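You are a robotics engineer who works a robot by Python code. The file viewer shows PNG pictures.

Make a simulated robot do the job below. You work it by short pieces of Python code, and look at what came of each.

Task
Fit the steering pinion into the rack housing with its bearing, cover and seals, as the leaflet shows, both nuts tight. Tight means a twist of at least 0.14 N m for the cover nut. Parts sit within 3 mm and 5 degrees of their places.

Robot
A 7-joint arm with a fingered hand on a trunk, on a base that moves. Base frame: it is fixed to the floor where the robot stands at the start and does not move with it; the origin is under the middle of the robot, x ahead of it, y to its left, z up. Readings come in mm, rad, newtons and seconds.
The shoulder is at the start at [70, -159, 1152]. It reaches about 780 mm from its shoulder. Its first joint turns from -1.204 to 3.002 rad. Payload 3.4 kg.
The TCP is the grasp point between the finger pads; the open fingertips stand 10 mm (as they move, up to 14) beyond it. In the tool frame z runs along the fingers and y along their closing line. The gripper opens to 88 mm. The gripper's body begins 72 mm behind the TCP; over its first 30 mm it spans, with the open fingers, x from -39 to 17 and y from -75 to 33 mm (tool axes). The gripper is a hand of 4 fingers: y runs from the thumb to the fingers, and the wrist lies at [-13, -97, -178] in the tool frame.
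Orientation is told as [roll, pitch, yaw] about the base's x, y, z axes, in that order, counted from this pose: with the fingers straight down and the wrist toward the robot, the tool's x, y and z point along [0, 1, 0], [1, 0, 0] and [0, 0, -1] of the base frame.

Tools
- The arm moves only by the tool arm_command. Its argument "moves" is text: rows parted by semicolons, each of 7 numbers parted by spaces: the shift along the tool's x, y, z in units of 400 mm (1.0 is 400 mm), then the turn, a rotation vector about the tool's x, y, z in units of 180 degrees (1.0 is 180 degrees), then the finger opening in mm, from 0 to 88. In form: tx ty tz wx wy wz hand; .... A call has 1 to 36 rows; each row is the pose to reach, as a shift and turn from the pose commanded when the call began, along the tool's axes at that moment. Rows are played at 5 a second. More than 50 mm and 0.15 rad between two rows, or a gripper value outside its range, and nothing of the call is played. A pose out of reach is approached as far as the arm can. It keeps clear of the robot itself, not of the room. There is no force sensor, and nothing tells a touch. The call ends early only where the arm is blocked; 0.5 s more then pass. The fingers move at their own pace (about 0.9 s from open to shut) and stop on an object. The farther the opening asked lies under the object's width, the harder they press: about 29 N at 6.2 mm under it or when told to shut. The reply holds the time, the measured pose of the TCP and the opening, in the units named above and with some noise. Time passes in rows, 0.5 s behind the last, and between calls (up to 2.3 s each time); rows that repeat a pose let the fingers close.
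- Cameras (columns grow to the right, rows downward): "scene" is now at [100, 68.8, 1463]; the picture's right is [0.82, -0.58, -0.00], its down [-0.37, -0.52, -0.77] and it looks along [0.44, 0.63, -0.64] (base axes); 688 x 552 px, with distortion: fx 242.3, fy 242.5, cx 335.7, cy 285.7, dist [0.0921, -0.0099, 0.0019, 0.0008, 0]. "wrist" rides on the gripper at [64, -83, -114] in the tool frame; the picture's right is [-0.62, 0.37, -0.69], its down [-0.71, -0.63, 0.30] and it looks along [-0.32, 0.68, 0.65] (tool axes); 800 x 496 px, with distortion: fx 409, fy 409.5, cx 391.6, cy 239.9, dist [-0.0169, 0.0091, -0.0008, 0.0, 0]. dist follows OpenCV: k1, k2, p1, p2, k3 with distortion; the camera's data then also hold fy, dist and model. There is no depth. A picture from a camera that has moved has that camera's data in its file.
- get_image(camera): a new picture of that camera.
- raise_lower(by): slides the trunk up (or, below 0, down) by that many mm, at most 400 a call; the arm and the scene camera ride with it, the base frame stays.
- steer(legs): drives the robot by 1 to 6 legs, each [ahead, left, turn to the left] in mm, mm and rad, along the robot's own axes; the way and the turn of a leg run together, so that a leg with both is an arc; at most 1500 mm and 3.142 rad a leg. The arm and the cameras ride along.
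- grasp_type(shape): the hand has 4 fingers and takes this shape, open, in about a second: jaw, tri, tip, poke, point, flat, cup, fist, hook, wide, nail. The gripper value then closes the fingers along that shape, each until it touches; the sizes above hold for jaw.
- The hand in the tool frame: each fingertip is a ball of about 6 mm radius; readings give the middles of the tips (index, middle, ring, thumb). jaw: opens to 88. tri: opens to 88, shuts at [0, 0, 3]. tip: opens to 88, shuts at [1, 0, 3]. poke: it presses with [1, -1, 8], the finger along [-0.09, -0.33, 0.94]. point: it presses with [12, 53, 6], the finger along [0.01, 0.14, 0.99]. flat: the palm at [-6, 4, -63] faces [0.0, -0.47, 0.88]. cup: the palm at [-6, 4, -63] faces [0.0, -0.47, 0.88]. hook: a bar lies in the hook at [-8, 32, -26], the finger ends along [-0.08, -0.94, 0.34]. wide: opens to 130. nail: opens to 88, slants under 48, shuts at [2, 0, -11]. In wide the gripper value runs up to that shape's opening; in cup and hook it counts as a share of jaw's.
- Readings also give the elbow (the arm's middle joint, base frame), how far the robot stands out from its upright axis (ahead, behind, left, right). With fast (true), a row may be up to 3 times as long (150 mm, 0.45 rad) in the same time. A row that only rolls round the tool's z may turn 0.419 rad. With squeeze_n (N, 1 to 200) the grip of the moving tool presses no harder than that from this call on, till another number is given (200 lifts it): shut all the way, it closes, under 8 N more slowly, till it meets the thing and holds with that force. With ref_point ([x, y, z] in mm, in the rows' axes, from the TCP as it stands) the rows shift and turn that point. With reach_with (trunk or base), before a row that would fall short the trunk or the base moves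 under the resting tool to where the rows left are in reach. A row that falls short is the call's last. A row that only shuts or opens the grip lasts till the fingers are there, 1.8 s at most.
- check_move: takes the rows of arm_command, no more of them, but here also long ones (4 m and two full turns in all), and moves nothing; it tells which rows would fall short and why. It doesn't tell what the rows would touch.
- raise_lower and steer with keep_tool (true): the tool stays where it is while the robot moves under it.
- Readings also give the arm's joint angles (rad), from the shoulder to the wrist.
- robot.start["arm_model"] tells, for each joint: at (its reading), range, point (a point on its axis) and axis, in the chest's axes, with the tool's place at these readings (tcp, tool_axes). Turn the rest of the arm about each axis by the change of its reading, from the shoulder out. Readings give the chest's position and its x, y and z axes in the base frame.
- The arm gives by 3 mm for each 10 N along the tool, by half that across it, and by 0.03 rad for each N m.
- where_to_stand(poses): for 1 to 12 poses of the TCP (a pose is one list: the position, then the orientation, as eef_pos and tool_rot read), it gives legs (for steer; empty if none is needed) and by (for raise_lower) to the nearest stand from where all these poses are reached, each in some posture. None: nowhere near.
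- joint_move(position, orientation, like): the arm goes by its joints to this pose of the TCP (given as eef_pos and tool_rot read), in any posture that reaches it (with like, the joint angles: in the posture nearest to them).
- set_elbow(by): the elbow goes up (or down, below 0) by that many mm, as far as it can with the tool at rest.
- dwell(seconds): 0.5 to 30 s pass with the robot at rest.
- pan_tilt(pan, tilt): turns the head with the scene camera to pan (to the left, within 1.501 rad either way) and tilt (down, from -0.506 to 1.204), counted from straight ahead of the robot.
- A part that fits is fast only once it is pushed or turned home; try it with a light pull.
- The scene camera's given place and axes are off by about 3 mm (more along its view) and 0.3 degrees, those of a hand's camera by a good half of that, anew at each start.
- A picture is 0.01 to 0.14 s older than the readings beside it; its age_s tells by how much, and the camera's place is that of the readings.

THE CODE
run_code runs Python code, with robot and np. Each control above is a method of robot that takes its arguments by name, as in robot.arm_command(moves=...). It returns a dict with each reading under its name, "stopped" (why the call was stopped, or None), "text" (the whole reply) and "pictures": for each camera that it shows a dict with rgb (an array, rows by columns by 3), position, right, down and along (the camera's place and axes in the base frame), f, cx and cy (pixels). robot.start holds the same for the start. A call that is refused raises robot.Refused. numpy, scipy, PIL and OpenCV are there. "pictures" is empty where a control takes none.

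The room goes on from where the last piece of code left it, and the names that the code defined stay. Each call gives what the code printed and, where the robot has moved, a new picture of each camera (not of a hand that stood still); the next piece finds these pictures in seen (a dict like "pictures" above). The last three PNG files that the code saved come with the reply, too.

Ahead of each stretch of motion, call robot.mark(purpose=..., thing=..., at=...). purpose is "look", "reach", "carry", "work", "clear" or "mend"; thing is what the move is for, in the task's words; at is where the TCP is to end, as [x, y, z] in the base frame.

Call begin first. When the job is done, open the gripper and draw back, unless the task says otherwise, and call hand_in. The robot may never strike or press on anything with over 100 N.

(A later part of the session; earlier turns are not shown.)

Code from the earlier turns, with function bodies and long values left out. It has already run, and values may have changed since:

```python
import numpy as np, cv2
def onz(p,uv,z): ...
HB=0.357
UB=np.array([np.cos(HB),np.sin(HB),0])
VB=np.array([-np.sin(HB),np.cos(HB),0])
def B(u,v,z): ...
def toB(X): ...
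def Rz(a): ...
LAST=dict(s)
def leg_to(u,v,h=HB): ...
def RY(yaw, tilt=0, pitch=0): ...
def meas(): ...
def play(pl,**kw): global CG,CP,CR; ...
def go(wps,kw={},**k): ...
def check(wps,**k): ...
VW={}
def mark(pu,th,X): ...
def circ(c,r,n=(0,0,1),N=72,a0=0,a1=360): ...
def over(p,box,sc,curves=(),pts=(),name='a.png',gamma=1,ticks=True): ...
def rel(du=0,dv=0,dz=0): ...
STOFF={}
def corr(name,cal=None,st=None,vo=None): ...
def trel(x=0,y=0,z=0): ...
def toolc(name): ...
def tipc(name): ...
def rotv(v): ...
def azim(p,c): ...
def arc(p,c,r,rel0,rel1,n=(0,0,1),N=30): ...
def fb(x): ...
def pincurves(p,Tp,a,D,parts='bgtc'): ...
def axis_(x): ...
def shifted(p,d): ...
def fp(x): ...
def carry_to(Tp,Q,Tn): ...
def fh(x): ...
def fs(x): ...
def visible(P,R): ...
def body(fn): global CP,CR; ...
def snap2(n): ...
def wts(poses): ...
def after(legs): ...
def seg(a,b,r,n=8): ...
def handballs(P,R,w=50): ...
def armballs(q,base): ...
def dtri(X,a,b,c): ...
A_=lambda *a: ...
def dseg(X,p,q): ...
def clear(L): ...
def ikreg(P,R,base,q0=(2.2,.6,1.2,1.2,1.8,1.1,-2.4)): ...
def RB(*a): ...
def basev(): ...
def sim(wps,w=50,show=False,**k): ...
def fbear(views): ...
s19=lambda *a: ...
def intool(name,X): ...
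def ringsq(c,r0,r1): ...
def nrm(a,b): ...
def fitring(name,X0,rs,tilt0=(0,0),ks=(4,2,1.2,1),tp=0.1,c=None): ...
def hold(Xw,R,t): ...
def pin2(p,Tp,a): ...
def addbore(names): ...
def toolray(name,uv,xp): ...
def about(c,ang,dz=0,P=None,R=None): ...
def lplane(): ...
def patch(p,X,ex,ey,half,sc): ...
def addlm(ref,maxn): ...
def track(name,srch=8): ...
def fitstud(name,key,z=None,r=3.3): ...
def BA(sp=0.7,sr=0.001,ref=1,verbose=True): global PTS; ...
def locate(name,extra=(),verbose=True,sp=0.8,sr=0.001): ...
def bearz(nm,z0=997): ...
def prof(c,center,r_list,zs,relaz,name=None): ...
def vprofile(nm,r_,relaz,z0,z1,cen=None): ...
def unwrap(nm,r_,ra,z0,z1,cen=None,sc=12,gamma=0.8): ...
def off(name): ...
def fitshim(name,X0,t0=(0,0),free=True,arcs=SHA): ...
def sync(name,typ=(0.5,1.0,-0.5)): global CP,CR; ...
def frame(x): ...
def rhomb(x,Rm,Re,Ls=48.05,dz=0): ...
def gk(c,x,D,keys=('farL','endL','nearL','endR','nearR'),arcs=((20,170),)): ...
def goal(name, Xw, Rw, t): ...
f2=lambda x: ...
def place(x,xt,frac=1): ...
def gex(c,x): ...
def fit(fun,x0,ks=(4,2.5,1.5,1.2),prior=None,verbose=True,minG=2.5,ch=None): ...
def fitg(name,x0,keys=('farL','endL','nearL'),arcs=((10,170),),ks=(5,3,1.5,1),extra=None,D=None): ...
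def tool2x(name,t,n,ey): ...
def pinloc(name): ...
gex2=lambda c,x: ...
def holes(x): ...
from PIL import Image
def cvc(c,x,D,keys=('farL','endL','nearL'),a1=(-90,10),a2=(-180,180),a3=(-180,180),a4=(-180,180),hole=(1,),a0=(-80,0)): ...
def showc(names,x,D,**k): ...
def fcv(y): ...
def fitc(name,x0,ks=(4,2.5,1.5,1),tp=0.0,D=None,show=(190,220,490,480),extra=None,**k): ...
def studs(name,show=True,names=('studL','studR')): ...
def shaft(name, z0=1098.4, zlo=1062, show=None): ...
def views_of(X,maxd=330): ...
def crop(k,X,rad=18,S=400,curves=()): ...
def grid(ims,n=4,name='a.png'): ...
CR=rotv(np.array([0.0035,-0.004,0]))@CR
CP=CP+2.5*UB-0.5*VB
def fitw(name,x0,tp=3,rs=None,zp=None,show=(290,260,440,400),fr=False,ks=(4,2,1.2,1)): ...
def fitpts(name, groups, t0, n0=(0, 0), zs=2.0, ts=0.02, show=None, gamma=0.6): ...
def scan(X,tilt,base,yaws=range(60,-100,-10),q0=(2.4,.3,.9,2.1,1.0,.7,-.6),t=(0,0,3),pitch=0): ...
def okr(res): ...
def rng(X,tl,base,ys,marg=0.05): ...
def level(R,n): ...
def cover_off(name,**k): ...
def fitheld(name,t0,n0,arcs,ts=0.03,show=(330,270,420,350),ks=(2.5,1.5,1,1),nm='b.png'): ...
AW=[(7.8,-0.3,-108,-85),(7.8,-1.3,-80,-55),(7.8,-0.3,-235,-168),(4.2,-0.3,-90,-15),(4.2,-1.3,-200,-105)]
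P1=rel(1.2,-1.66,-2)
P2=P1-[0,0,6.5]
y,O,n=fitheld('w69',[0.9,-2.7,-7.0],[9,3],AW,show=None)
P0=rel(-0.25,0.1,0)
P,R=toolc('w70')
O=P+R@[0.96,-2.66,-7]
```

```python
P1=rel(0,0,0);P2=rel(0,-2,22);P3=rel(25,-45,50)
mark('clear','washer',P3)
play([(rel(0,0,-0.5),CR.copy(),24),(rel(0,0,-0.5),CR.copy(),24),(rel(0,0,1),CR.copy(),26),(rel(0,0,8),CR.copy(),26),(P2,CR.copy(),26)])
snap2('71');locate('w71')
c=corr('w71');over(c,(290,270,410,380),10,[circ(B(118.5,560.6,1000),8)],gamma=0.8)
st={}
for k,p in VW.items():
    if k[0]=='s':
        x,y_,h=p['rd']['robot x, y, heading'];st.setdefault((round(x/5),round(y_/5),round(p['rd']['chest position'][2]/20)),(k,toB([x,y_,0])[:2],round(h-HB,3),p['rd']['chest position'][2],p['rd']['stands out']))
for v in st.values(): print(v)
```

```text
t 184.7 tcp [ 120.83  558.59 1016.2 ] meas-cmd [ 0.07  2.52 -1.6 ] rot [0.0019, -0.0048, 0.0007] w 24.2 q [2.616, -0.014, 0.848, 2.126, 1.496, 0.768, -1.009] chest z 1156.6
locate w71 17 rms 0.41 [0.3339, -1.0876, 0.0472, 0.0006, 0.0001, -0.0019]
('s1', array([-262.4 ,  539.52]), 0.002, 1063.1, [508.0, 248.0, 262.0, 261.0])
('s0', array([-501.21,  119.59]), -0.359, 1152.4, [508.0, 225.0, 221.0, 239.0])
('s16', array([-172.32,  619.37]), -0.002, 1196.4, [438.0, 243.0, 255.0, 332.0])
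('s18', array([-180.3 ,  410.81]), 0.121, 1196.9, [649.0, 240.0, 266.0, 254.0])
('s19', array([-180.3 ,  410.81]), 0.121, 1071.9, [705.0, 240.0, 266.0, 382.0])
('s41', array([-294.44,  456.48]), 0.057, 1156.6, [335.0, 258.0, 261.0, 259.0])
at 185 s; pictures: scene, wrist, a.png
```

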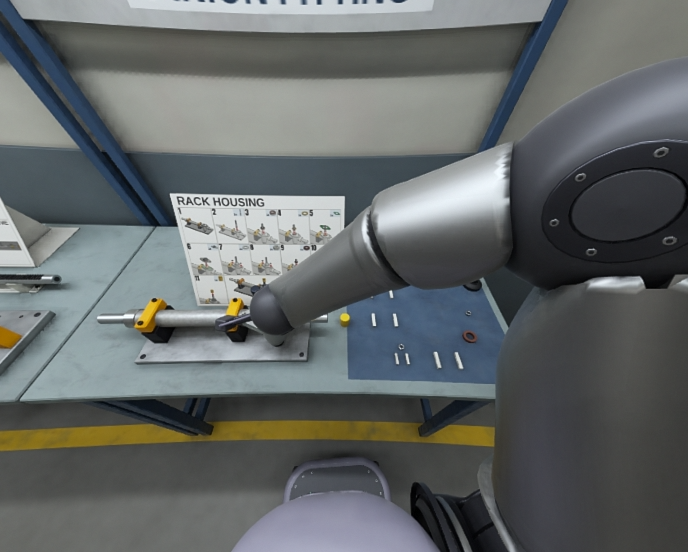

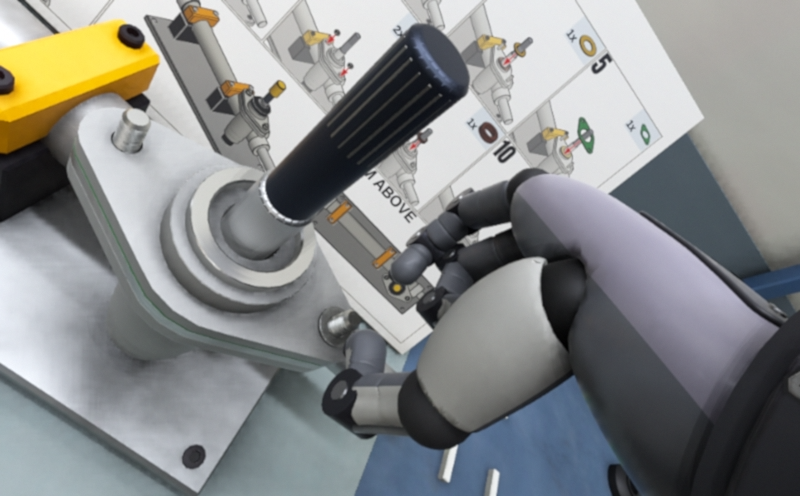

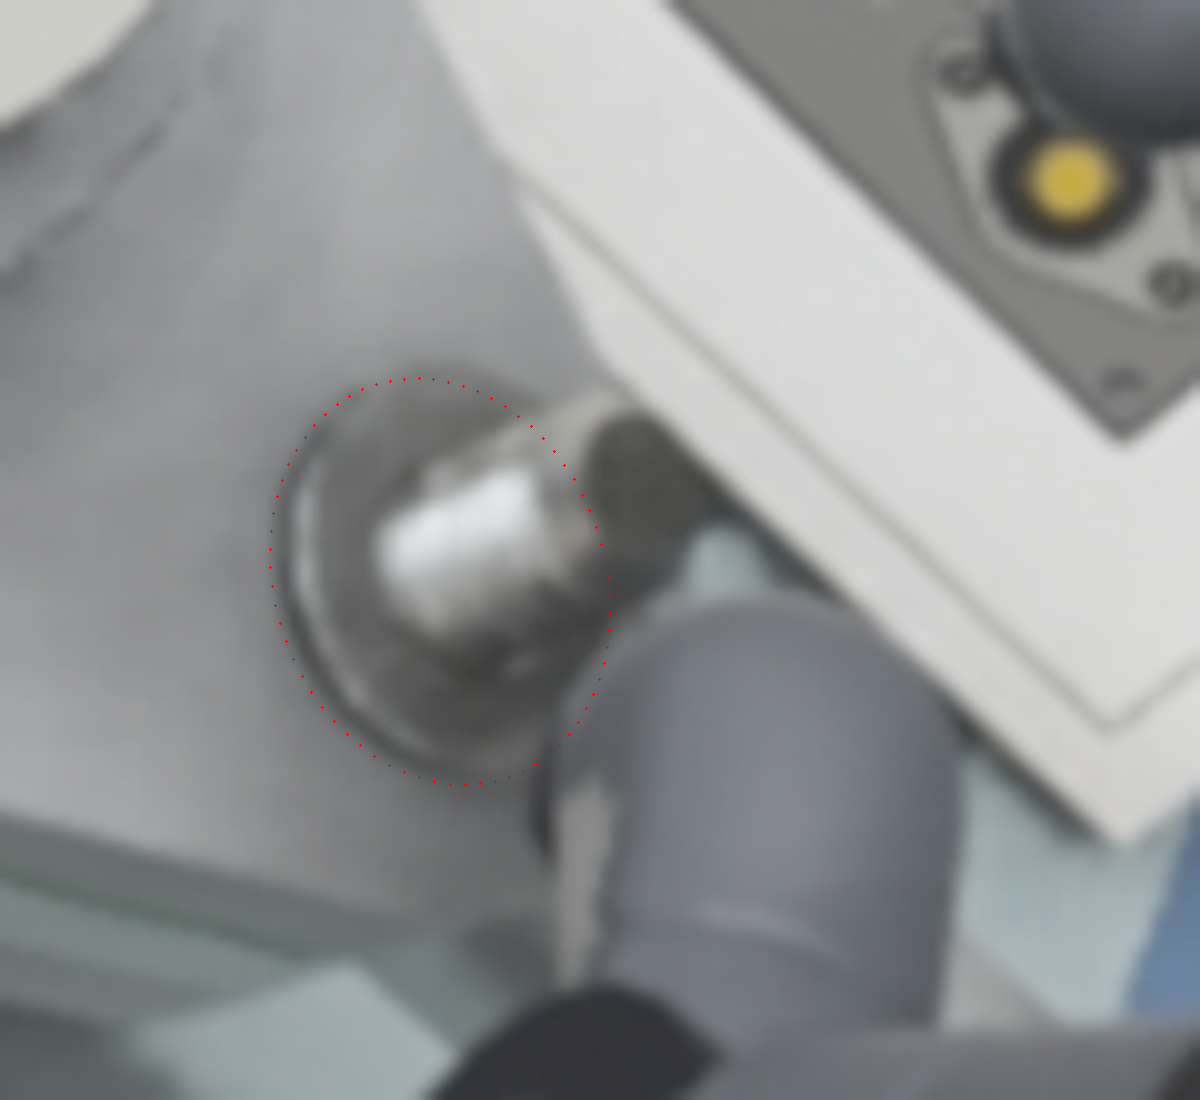

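```python
def rl(X,tl,base,ys,q0=(2.4,.3,.9,2.1,1.0,.7,-.6),pitch=0):
    r=scan(X,tl,base,ys,q0=q0,pitch=pitch);return ''.join('#' if r[y][1]*300<1 else '.' for y in ys)
ys=list(range(45,-75,-15));print(ys)
for v in (410,470,530):
  for h in (0,0.12,0.25):
    print(v,h,[(z,rl((552,280,857+3),0,np.array([-174,v,z,h],float),ys,q0=(2.2,.6,1.2,1.2,1.8,1.1,-2.4))) for z in (1020,1070,1110,1157)])
ys=list(range(90,-135,-15));print(ys)
for b in [(-174,470,1215,0.12),(-174,530,1215,0.12),(-174,530,1157,0.12),(-230,530,1215,0.06),(-290,540,1157,0.06),(-290,540,1215,0.06),(-260,540,1157,0.0),(-260,540,1110,0.0),(-260,580,1157,0.0)]:
    b=np.array(b,float);print(b,'L-25',rl((119,656.85,1005),-25,b,ys),'L-8',rl((119,656.85,1005),-8,b,ys),'R10',rl((118.5,560.6,1005),10,b,ys),'nut1',rl((108,290,860),0,b,ys),'nut2',rl((212,89,860),0,b,ys),'boot',rl((320,43,875),30,b,ys))
```

```text
[45, 30, 15, 0, -15, -30, -45, -60]
410 0 [(1020, '...###..'), (1070, '...###..'), (1110, '...###..'), (1157, '...##...')]
410 0.12 [(1020, '...####.'), (1070, '..#####.'), (1110, '...####.'), (1157, '...###..')]
410 0.25 [(1020, '..######'), (1070, '..######'), (1110, '..######'), (1157, '..#####.')]
470 0 [(1020, '...###..'), (1070, '...###..'), (1110, '...###..'), (1157, '...##...')]
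470 0.12 [(1020, '...####.'), (1070, '...####.'), (1110, '...####.'), (1157, '...####.')]
470 0.25 [(1020, '...#####'), (1070, '...#####'), (1110, '...#####'), (1157, '...#####')]
530 0 [(1020, '........'), (1070, '........'), (1110, '.....#..'), (1157, '........')]
530 0.12 [(1020, '...####.'), (1070, '...####.'), (1110, '...####.'), (1157, '......#.')]
530 0.25 [(1020, '...#####'), (1070, '...#####'), (1110, '...#####'), (1157, '...#####')]
[90, 75, 60, 45, 30, 15, 0, -15, -30, -45, -60, -75, -90, -105, -120]
[-174.    470.   1215.      0.12] L-25 ########...#### L-8 ############### R10 ###....######## nut1 ####.......#### nut2 #############.. boot .......######..
[-174.    530.   1215.      0.12] L-25 ############### L-8 ############### R10 ##.......###### nut1 ######.....#... nut2 ##############. boot ........#####..
[-174.    530.   1157.      0.12] L-25 .############## L-8 ############### R10 ##.......###### nut1 ####........... nut2 ##############. boot ......###.####.
[-230.    530.   1215.      0.06] L-25 ############### L-8 ############### R10 #####..######## nut1 ############### nut2 #####..####.... boot ...............
[-290.    540.   1157.      0.06] L-25 ############### L-8 .############## R10 ############### nut1 ############### nut2 ..############# boot ...............
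[-290.    540.   1215.      0.06] L-25 ############### L-8 ############### R10 ############### nut1 ############### nut2 ..############# boot .........######
[-260.  540. 1157.    0.] L-25 ############### L-8 ############### R10 ############### nut1 ############### nut2 .############## boot ........#######
[-260.  540. 1110.    0.] L-25 ###########...# L-8 .############## R10 ..############# nut1 .######..###### nut2 ####...##...... boot .......########
[-260.  580. 1157.    0.] L-25 ############### L-8 ############### R10 ############### nut1 .############## nut2 ..############# boot .........######
at 185 s; pictures: none, as the robot has not moved
```

```python
print(toB(PTS['benchbr']))
c=corr('s57')
for uv in [(400,228),(450,228)]: print('edge',toB(onz(c,uv,861)))
for uv in [(520,331),(540,332)]: print('wall foot',toB(onz(c,uv,0)))
c=corr('w53')
for uv in [(400,66),(600,188)]: print('edge w53',toB(onz(c,uv,861)))
Image.fromarray(VW['w31']['rgb']).resize((1200,744)).save('a.png')
Image.fromarray(VW['s0']['rgb']).resize((1376,1104)).save('b.png')
```

```text
[592.25  -1.78 861.67]
edge [592.96 215.79 861.  ]
edge [588.77  32.04 861.  ]
wall foot [ 628.9  -711.19    0.  ]
wall foot [ 625.16 -825.41    0.  ]
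edge w53 [597.9  407.53 861.  ]
edge w53 [576.15 180.15 861.  ]
at 185 s; pictures: a.png, b.png
```

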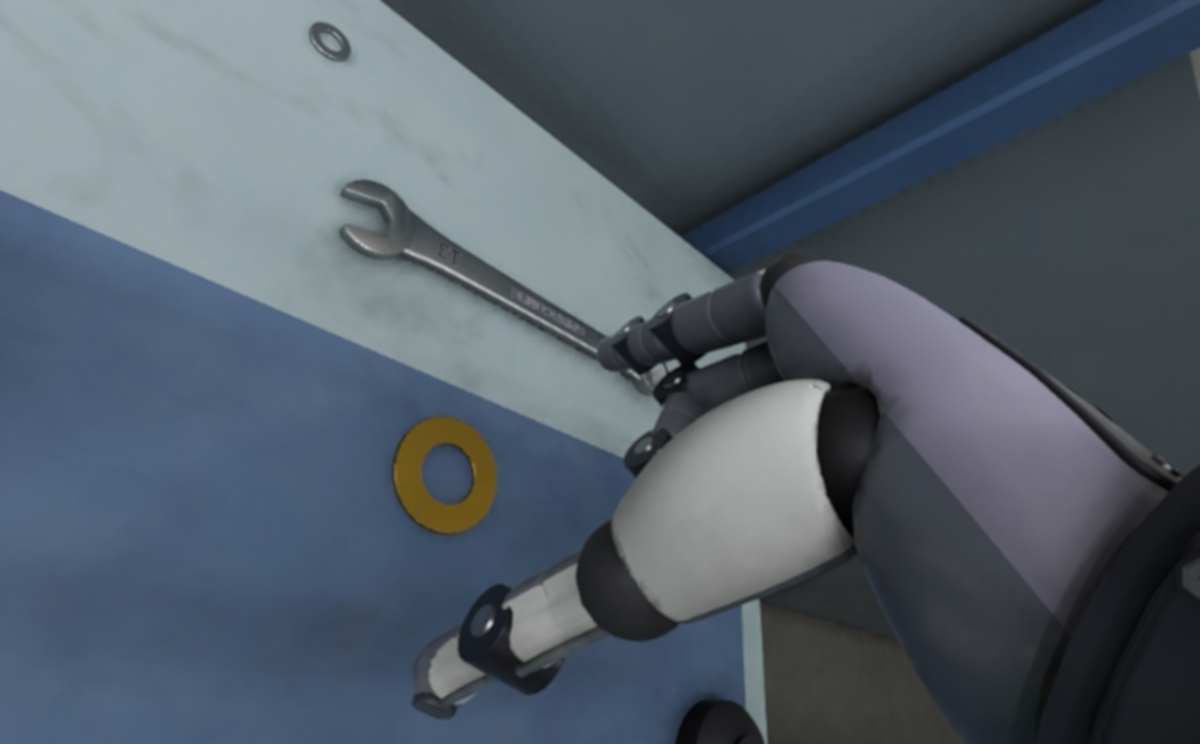

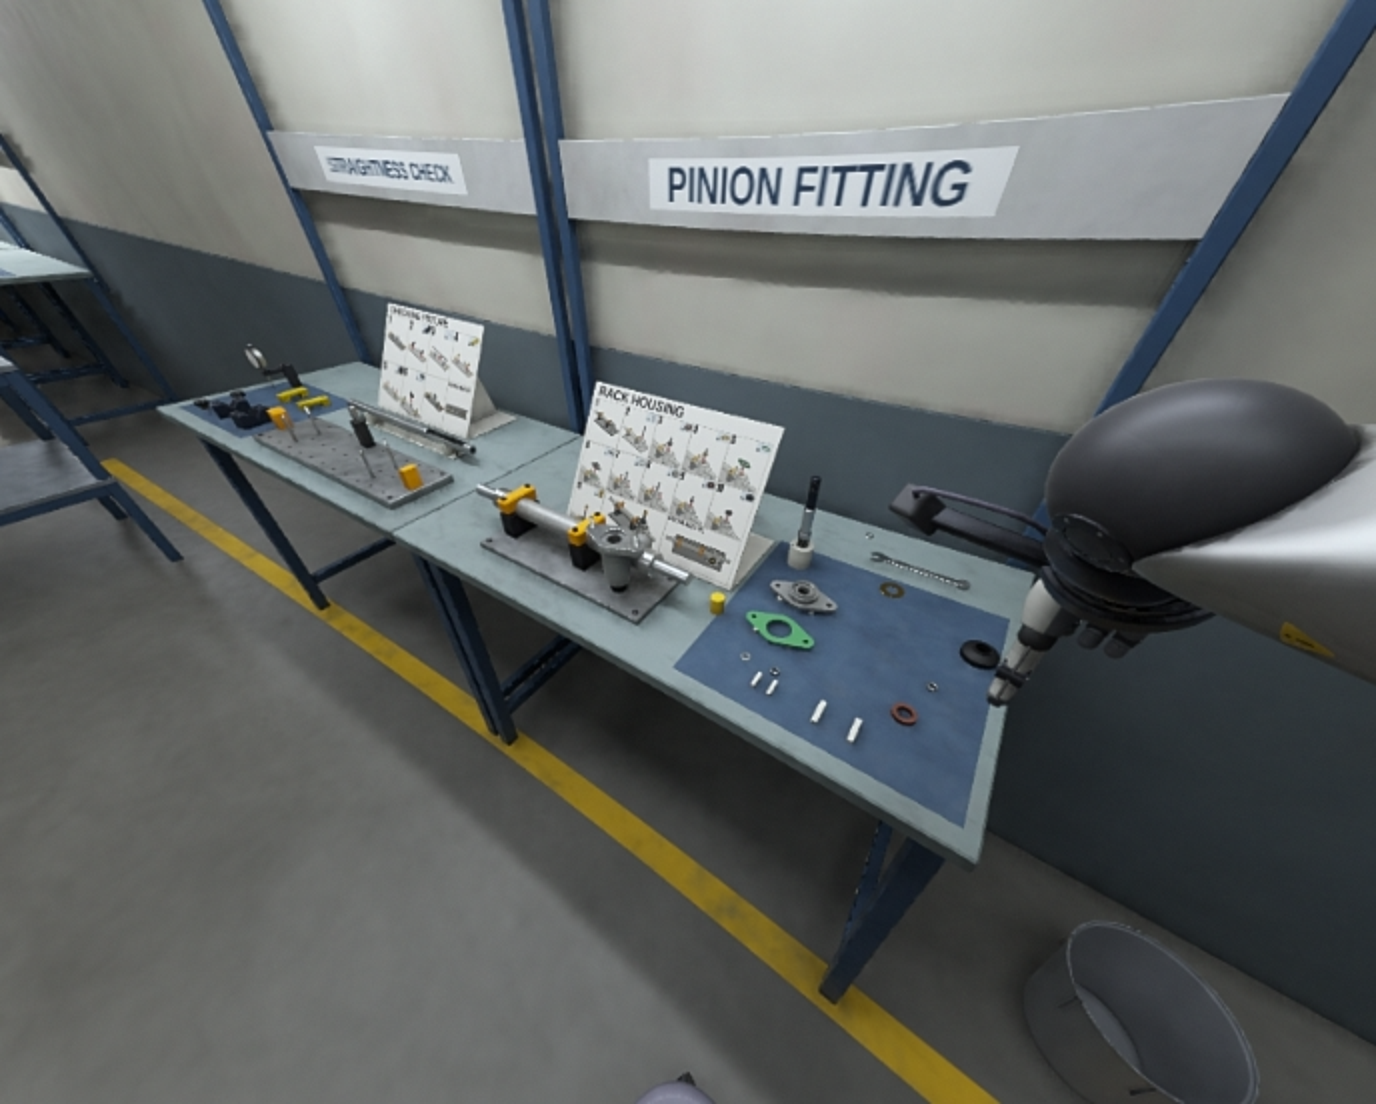

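```python
Rw=RY(-20,0)
wp=[(rel(15,-40,20),None,26),(B(210,400,1020),RY(-8,3),26),(B(340,240,950),Rw,26)]
check(wp,step=42,blend=50);sim(wp,step=42,blend=50)
print(leg_to(-176,435,HB+0.14))
for z in (1157,1120,1090):
    b=np.array([-173,431,z,0.14]);R=Rz(-HB)@RY(-15,0)
    for zz in (856,885):
        q,e=ikreg(np.array([552,280,zz]),R,b);print(z,zz,q,round(e*300,1),clear(armballs(q,b)[0]))
```

```text
12 rows: every row is in reach
fingertips at the last pose, as now bent (base frame): [[766.0, 410.0, 961.0], [744.0, 401.0, 990.0], [741.0, 387.0, 997.0], [728.0, 409.0, 961.0]]
min clear arm(leaf,obj) hand(leaf,obj) armz [161 104  74  42 215] ikerr 0 q [ 2.23  0.47  0.32  1.48  1.59  0.55 -1.78]
[115.78850115568174, -33.03122945245192, 0.08300000000000002]
1157 856 [ 1.59  0.44  0.89  0.77  1.51  0.67 -2.15] 0.0 (116, 96)
1157 885 [ 1.66  0.47  0.89  0.84  1.51  0.72 -2.15] 0.0 (115, 120)
1120 856 [ 1.68  0.48  0.9   0.86  1.51  0.73 -2.15] 0.0 (118, 96)
1120 885 [ 1.74  0.5   0.9   0.9   1.52  0.78 -2.17] 0.0 (116, 120)
1090 856 [ 1.74  0.5   0.9   0.9   1.52  0.78 -2.17] 0.0 (120, 96)
1090 885 [ 1.8   0.51  0.92  0.92  1.54  0.83 -2.2 ] 0.0 (117, 120)
at 185 s; pictures: scene, wrist
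```

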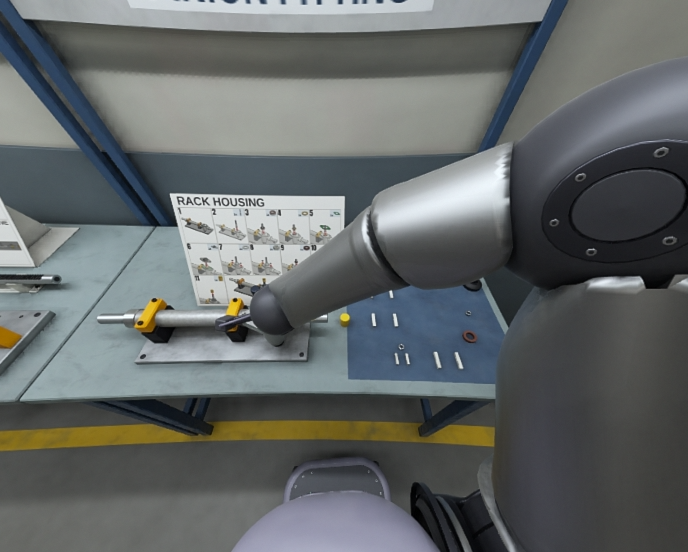

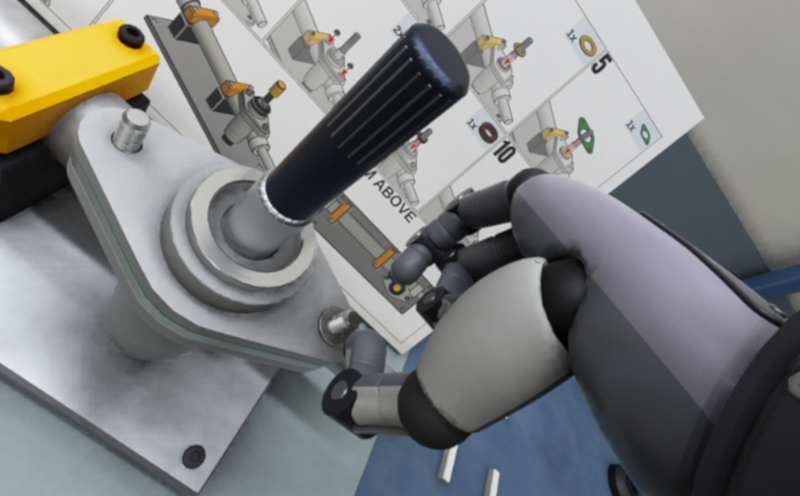

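```python
mark('reach','washer',B(552,280,856))
go(wp,step=42,blend=50)
r=body(lambda:robot.steer(legs=[leg_to(-177,432,HB+0.14)]))
print(r['stopped'])
CURST=5;STOFF[5]=np.zeros(3)
snap2('72')
try: locate('s72',sp=3,sr=.003)
except Exception as e: print('no locate',e)
print(toB(toolc('w72')[0]),toB(CP))
```

```text
t 188.3 tcp [341.65 243.24 950.9 ] meas-cmd [1.65 3.24 0.9 ] rot [0.0041, -0.007, 0.0041] w 24.2 q [2.234, 0.473, 0.321, 1.499, 1.56, 0.557, -1.745] chest z 1158.0
t 189.9 tcp [473.85 271.2  949.3 ] meas-cmd [ 1.21  8.08 -0.7 ] rot [0.0004, -0.004, 0.0051] w 24.2 q [2.232, 0.475, 0.323, 1.496, 1.564, 0.557, -1.749] chest z 1157.7
base [-177.39  426.91    0.  ] 0.496
None
no locate operands could not be broadcast together with shapes (0,) (3,) 
[474.01 270.42 950.38] [472.65 263.13 950.  ]
at 190 s; pictures: scene, wrist
```

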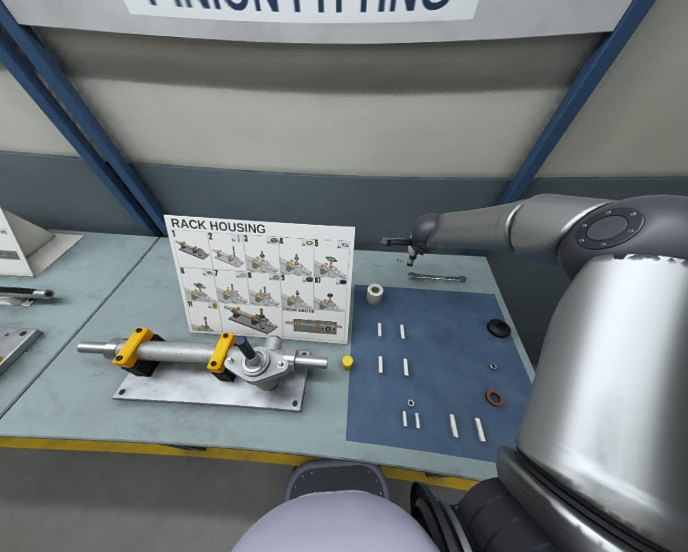

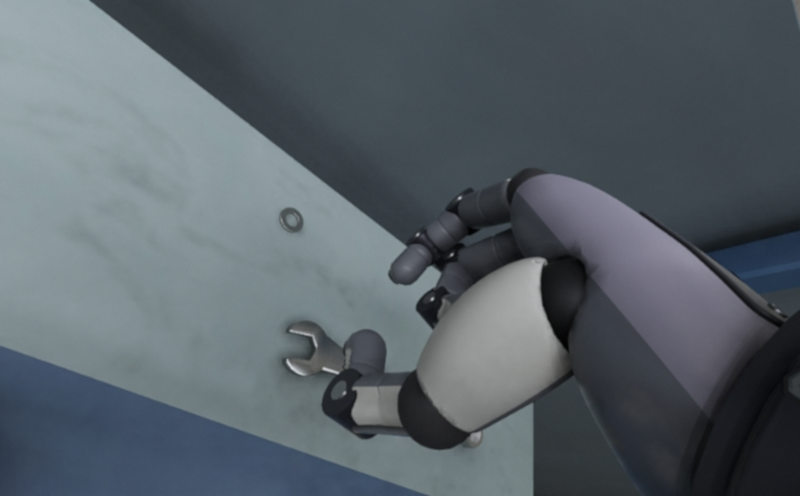

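```python
Pm,Rm_=meas();CP=(toolc('w72')[0]+Pm)/2-(1.2*UB+1.0*VB+np.array([0,0,-0.3]));CR=rotv(-np.array([0.004,-0.005,0.002]))@Rm_
X=onz(corr('w72'),(290.5,220),862.2);print(toB(X))
y=fitw('w72',[*toB(X),0,0],zp=3,show=None)
Rw=RY(-15,0);TN=np.array([0.9,-0.55,-6.9])
Pw=hold(B(*y[:3]),Rw,TN)-(1.2*UB+1.0*VB)
wp=[(Pw+[0,0,50]-25*UB,Rw,26),(Pw+[0,0,25],Rw,26)]
check(wp+[(Pw,)],step=28,blend=25)
```

```text
[551.8  280.15 862.2 ]
fit [552.21, 279.88, 862.2, -0.02, 0.0, 0.35, -0.39] n [(39, 40), (32, 40), (39, 40), (35, 40)] med 0.34 sd [0.11, 0.08, 0.13, 0.14, 0.13, 0.07, 0.06]
in tool [29.41 72.68 88.51] n [0.001, 0.004, -1.0]
7 rows: every row is in reach
fingertips at the last pose, as now bent (base frame): [[951.0, 520.0, 866.0], [929.0, 509.0, 896.0], [928.0, 495.0, 903.0], [913.0, 516.0, 867.0]]
at 190 s; pictures: scene, wrist
```

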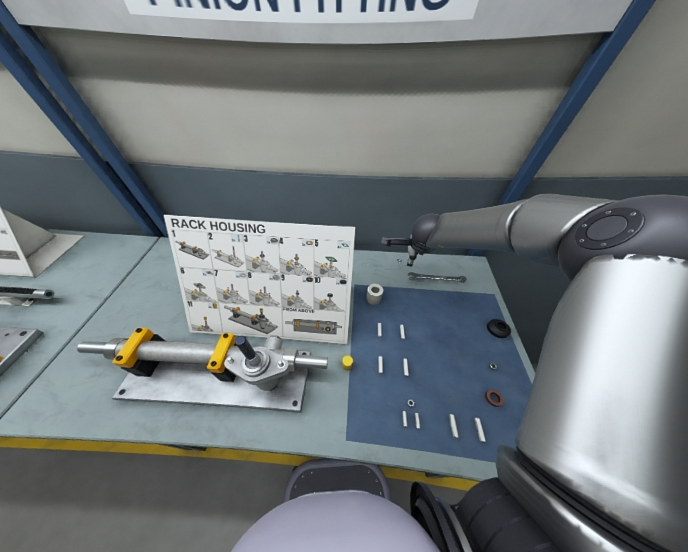

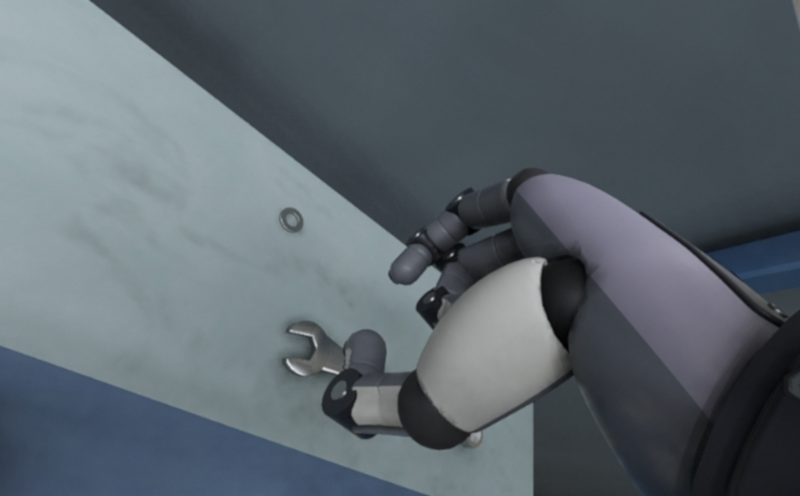

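```python
mark('reach','washer',Pw)
go(wp,step=28,blend=25)
print(LAST['fingertips'])
snap2('73');print('off',toB(toolc('w73')[0])-toB(CP))
RS2=[(7.85,100,260),(7.85,-80,80),(4.2,-70,70),(4.2,110,250)]
def fitflat(name,x0,show=None,zp=None,fr=False):
    c=corr(name)
    def f(y):
        O=B(*y[:3]);d=np.array([0,0,1.0])
        return [(c,arc(c,O-.3*d,7.8+y[3],95,265,N=40),0),(c,arc(c,O-1.3*d,7.8+y[3],-85,85,N=40),0),(c,arc(c,O-.3*d,4.25+y[4],-75,75,N=30),0),(c,arc(c,O-1.3*d,4.25+y[4],105,255,N=30),0)]
    x0=np.array(x0,float)
    if zp is None: y=fit(f,[*x0,0,0],ks=(4,2,1.2,1),prior=lambda y:y[3:5]*(0.3 if fr else 30))
    else:
        g=lambda w:f(np.r_[w[:2],x0[2],w[2:]]);w=fit(g,[*x0[:2],0,0],ks=(4,2,1.2,1));y=np.r_[w[:2],x0[2],w[2:]]
    P,R=toolc(name);print('in tool',R.T@(B(*y[:3])-P),'n',(R.T@[0,0,1]).round(3).tolist())
    if show: over(c,show,min(1300/(show[2]-show[0]),1100/(show[3]-show[1])),[q[1] for q in f(y)]+tipc(name),gamma=0.8)
    return y
y=fitflat('w73',[552.2,279.9,862.2],zp=1,show=(295,285,385,365))
```

```text
t 191.7 tcp [552.76 279.88 881.7 ] meas-cmd [1.45 2.01 1.4 ] rot [0.0004, -0.004, -0.0002] w 24.2 q [1.756, 0.363, 0.553, 0.846, 1.801, 0.579, -2.14] chest z 1158.0
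[[2.7, 19.3, -10.5], [-6.6, -3.6, -39.9], [-20.7, -6.4, -46.8], [1.9, -18.8, -11.2]]
off [0.74 2.27 1.02]
fit [552.24, 280.93, 0.42, -0.14] n [(36, 40), (36, 40), (30, 30), (25, 30)] med 0.16 sd [0.03, 0.03, 0.03, 0.03]
in tool [ 0.78 -0.11 19.12] n [0.002, 0.005, -1.0]
at 192 s; pictures: scene, wrist, a.png
```

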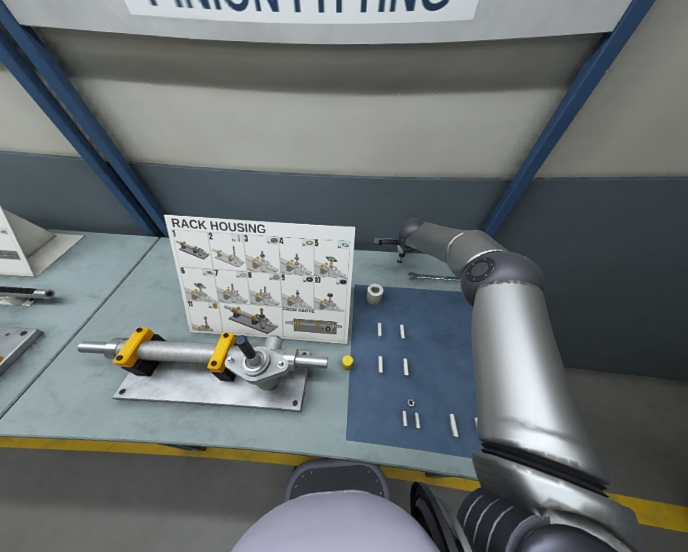

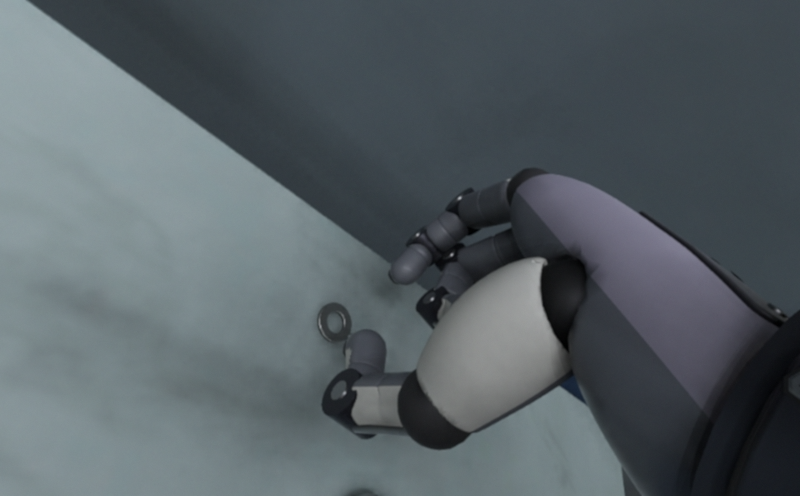

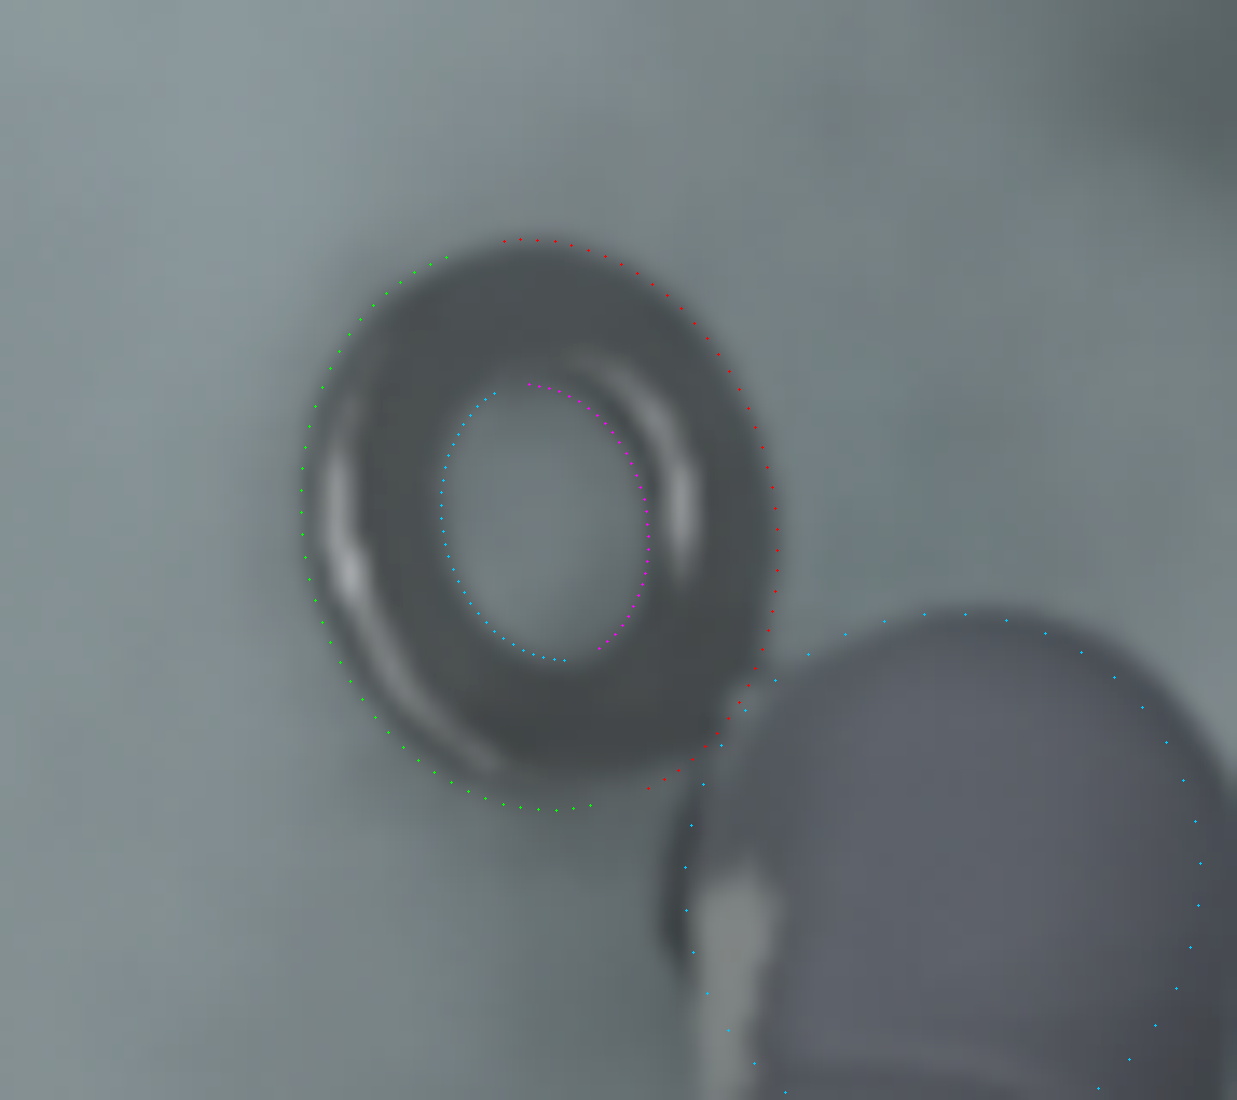

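```python
d=np.array([0.78,-0.11,19.12])-[1.0,-0.3,-6.7]
P1=trel(*d)
go([(P1+[0,0,8],),(P1,)],step=[12,5],blend=3)
print(LAST['fingertips'])
snap2('74');print('off',toB(toolc('w74')[0])-toB(CP))
y=fitflat('w74',[552.2,280.9,862.2],zp=1,show=(320,230,450,380))
```

```text
t 193.1 tcp [552.81 279.43 855.8 ] meas-cmd [1.37 1.83 1.32] rot [0.0036, -0.0057, -0.0022] w 24.2 q [1.681, 0.346, 0.562, 0.784, 1.798, 0.55, -2.14] chest z 1158.0
[[2.7, 19.3, -10.5], [-6.6, -3.6, -39.9], [-20.7, -6.4, -46.8], [1.9, -18.8, -11.2]]
off [0.71 0.64 0.93]
fit [551.99, 279.31, 0.01, 0.33] n [(39, 40), (25, 40), (27, 30), (22, 30)] med 0.15 sd [0.03, 0.03, 0.03, 0.03]
in tool [ 0.99 -0.38 -6.79] n [0.001, 0.006, -1.0]
at 193 s; pictures: scene, wrist, a.png
```

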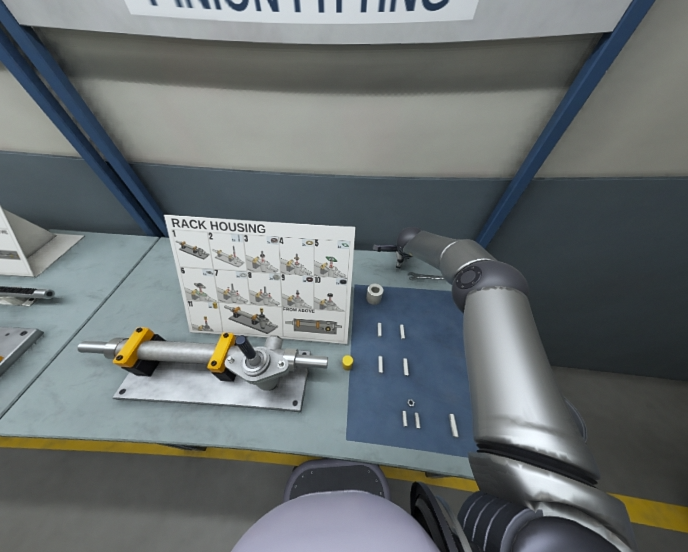

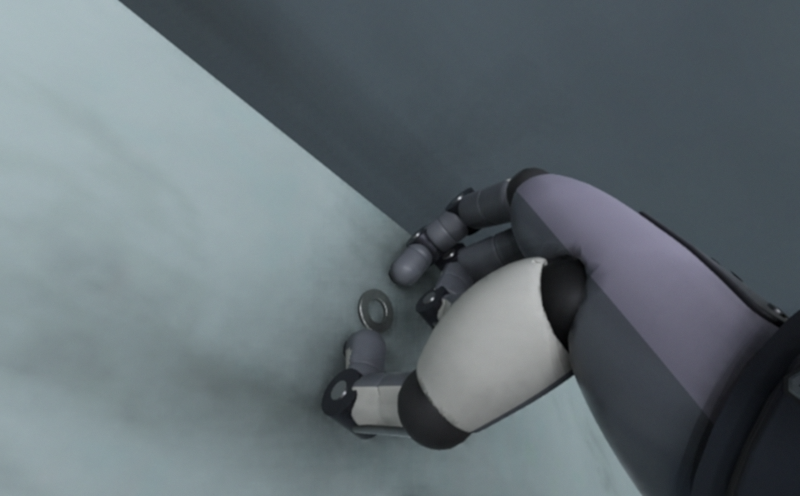

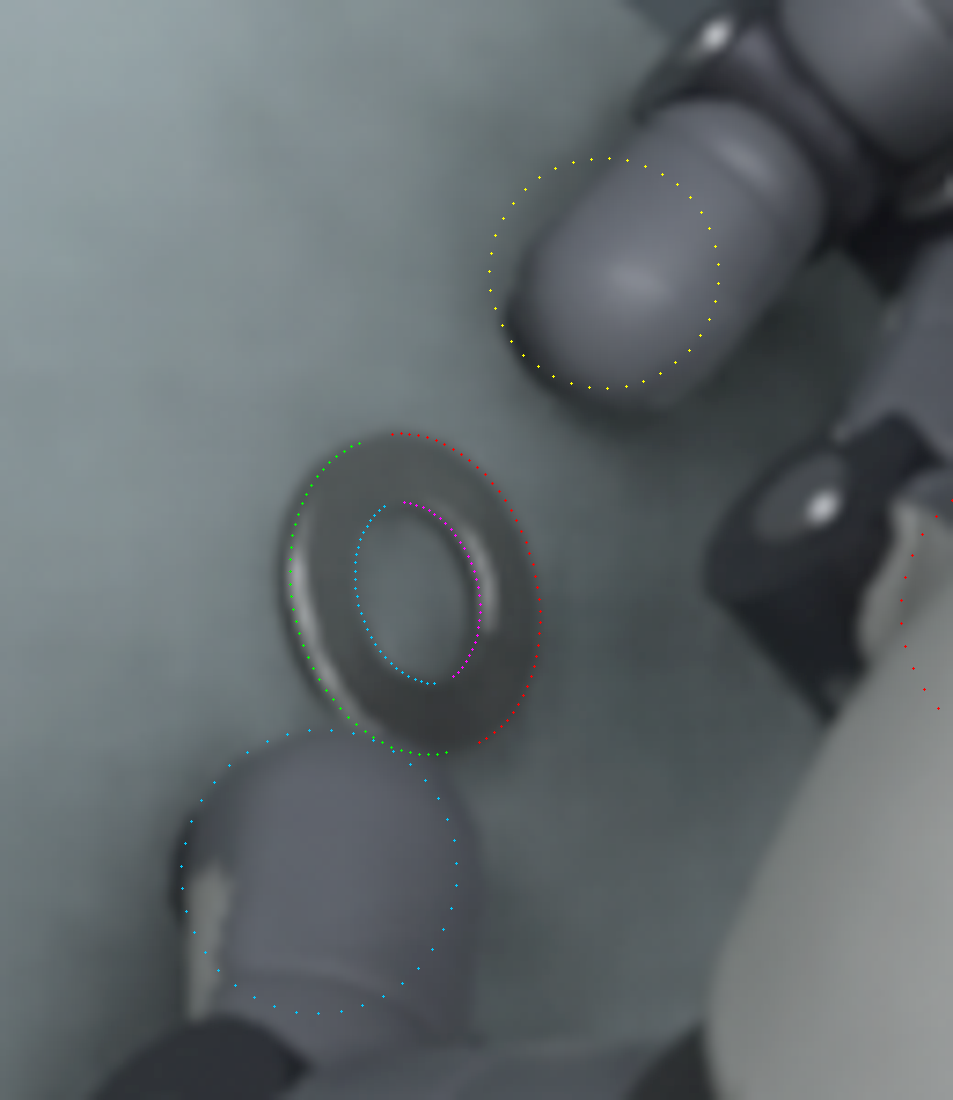

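```python
P1=rel(0,0,-0.8)
play([(P1,CR.copy(),26),(P1,CR.copy(),0)],squeeze_n=5)
print(LAST['fingertips'])
snap2('75')
mark('carry','washer',B(119,656.85,995))
play([(rel(0,0,z),CR.copy(),0) for z in (6,14,22)])
print(LAST['fingertips'])
snap2('76')
grid([over(corr(k),(320,230,450,380),6,tipc(k),name=None,gamma=0.7) for k in ('w75','w76')],2)
```

```text
t 194.0 tcp [552.75 279.56 855.3 ] meas-cmd [1.32 1.96 1.62] rot [0.0036, -0.0057, -0.0022] w 12.0 q [1.679, 0.346, 0.564, 0.78, 1.798, 0.55, -2.142] chest z 1158.0
[[3.1, 9.6, -10.4], [-6.6, -3.6, -39.9], [-20.7, -6.4, -46.8], [1.3, -13.6, -11.3]]
t 195.2 tcp [551.78 279.82 877.5 ] meas-cmd [0.34 2.21 1.82] rot [0.0016, -0.0059, -0.0022] w 9.7 q [1.74, 0.363, 0.564, 0.834, 1.791, 0.576, -2.138] chest z 1157.9
[[3.3, 9.1, -11.5], [-7.3, -3.2, -47.3], [-21.7, -5.4, -53.1], [2.1, -14.3, -12.3]]
at 195 s; pictures: scene, wrist, a.png
```

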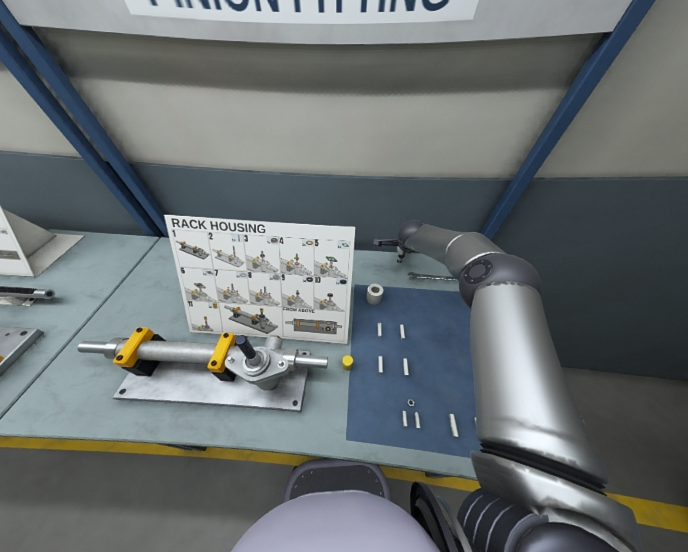

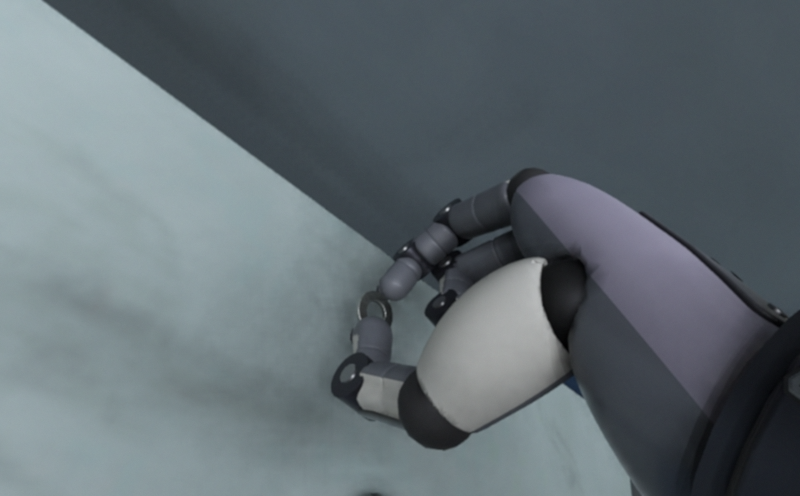

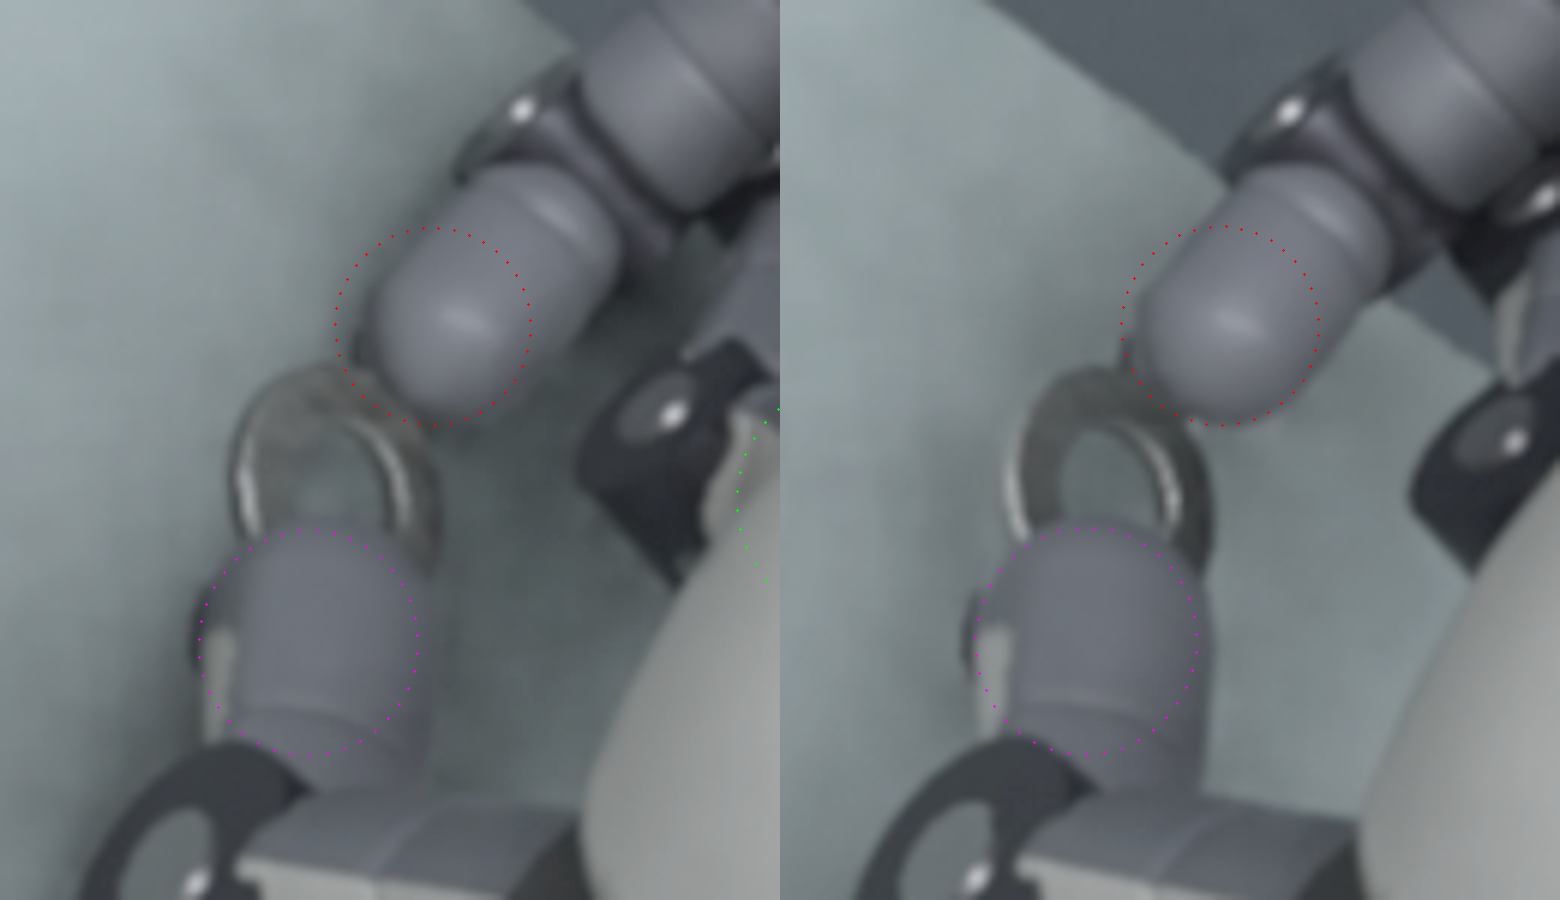

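```python
y,O,n=fitheld('w76',[1.3,-2.2,-7.5],[5,3],AW)
wp=[(B(520,282,950),None),(B(390,300,1060),RY(-5,0)),(B(270,385,1130),RY(8,-3))]
check(wp,step=36,blend=50);sim(wp,step=36,blend=50)
print(leg_to(-264,540,HB))
```

```text
fit [1.7, -2.23, 3.3, -1.51] n [(30, 30), (6, 30), (28, 30), (29, 30), (4, 30)] med 0.12 sd [0.03, 0.06, 1.04, 1.71]
world [551.51 282.17 884.6 ] n [-0.013, 0.036, 0.999]
14 rows: every row is in reach
fingertips at the last pose, as now bent (base frame): [[635.0, 524.0, 1139.0], [628.0, 511.0, 1176.0], [632.0, 498.0, 1182.0], [615.0, 512.0, 1140.0]]
min clear arm(leaf,obj) hand(leaf,obj) armz [ 92 120  39 100 151] ikerr 0 q [ 2.87  0.71  0.69  2.21  1.75  1.01 -1.95]
[-78.69719034467971, 118.96817064519465, -0.139]
at 195 s; pictures: scene, wrist, b.png
```

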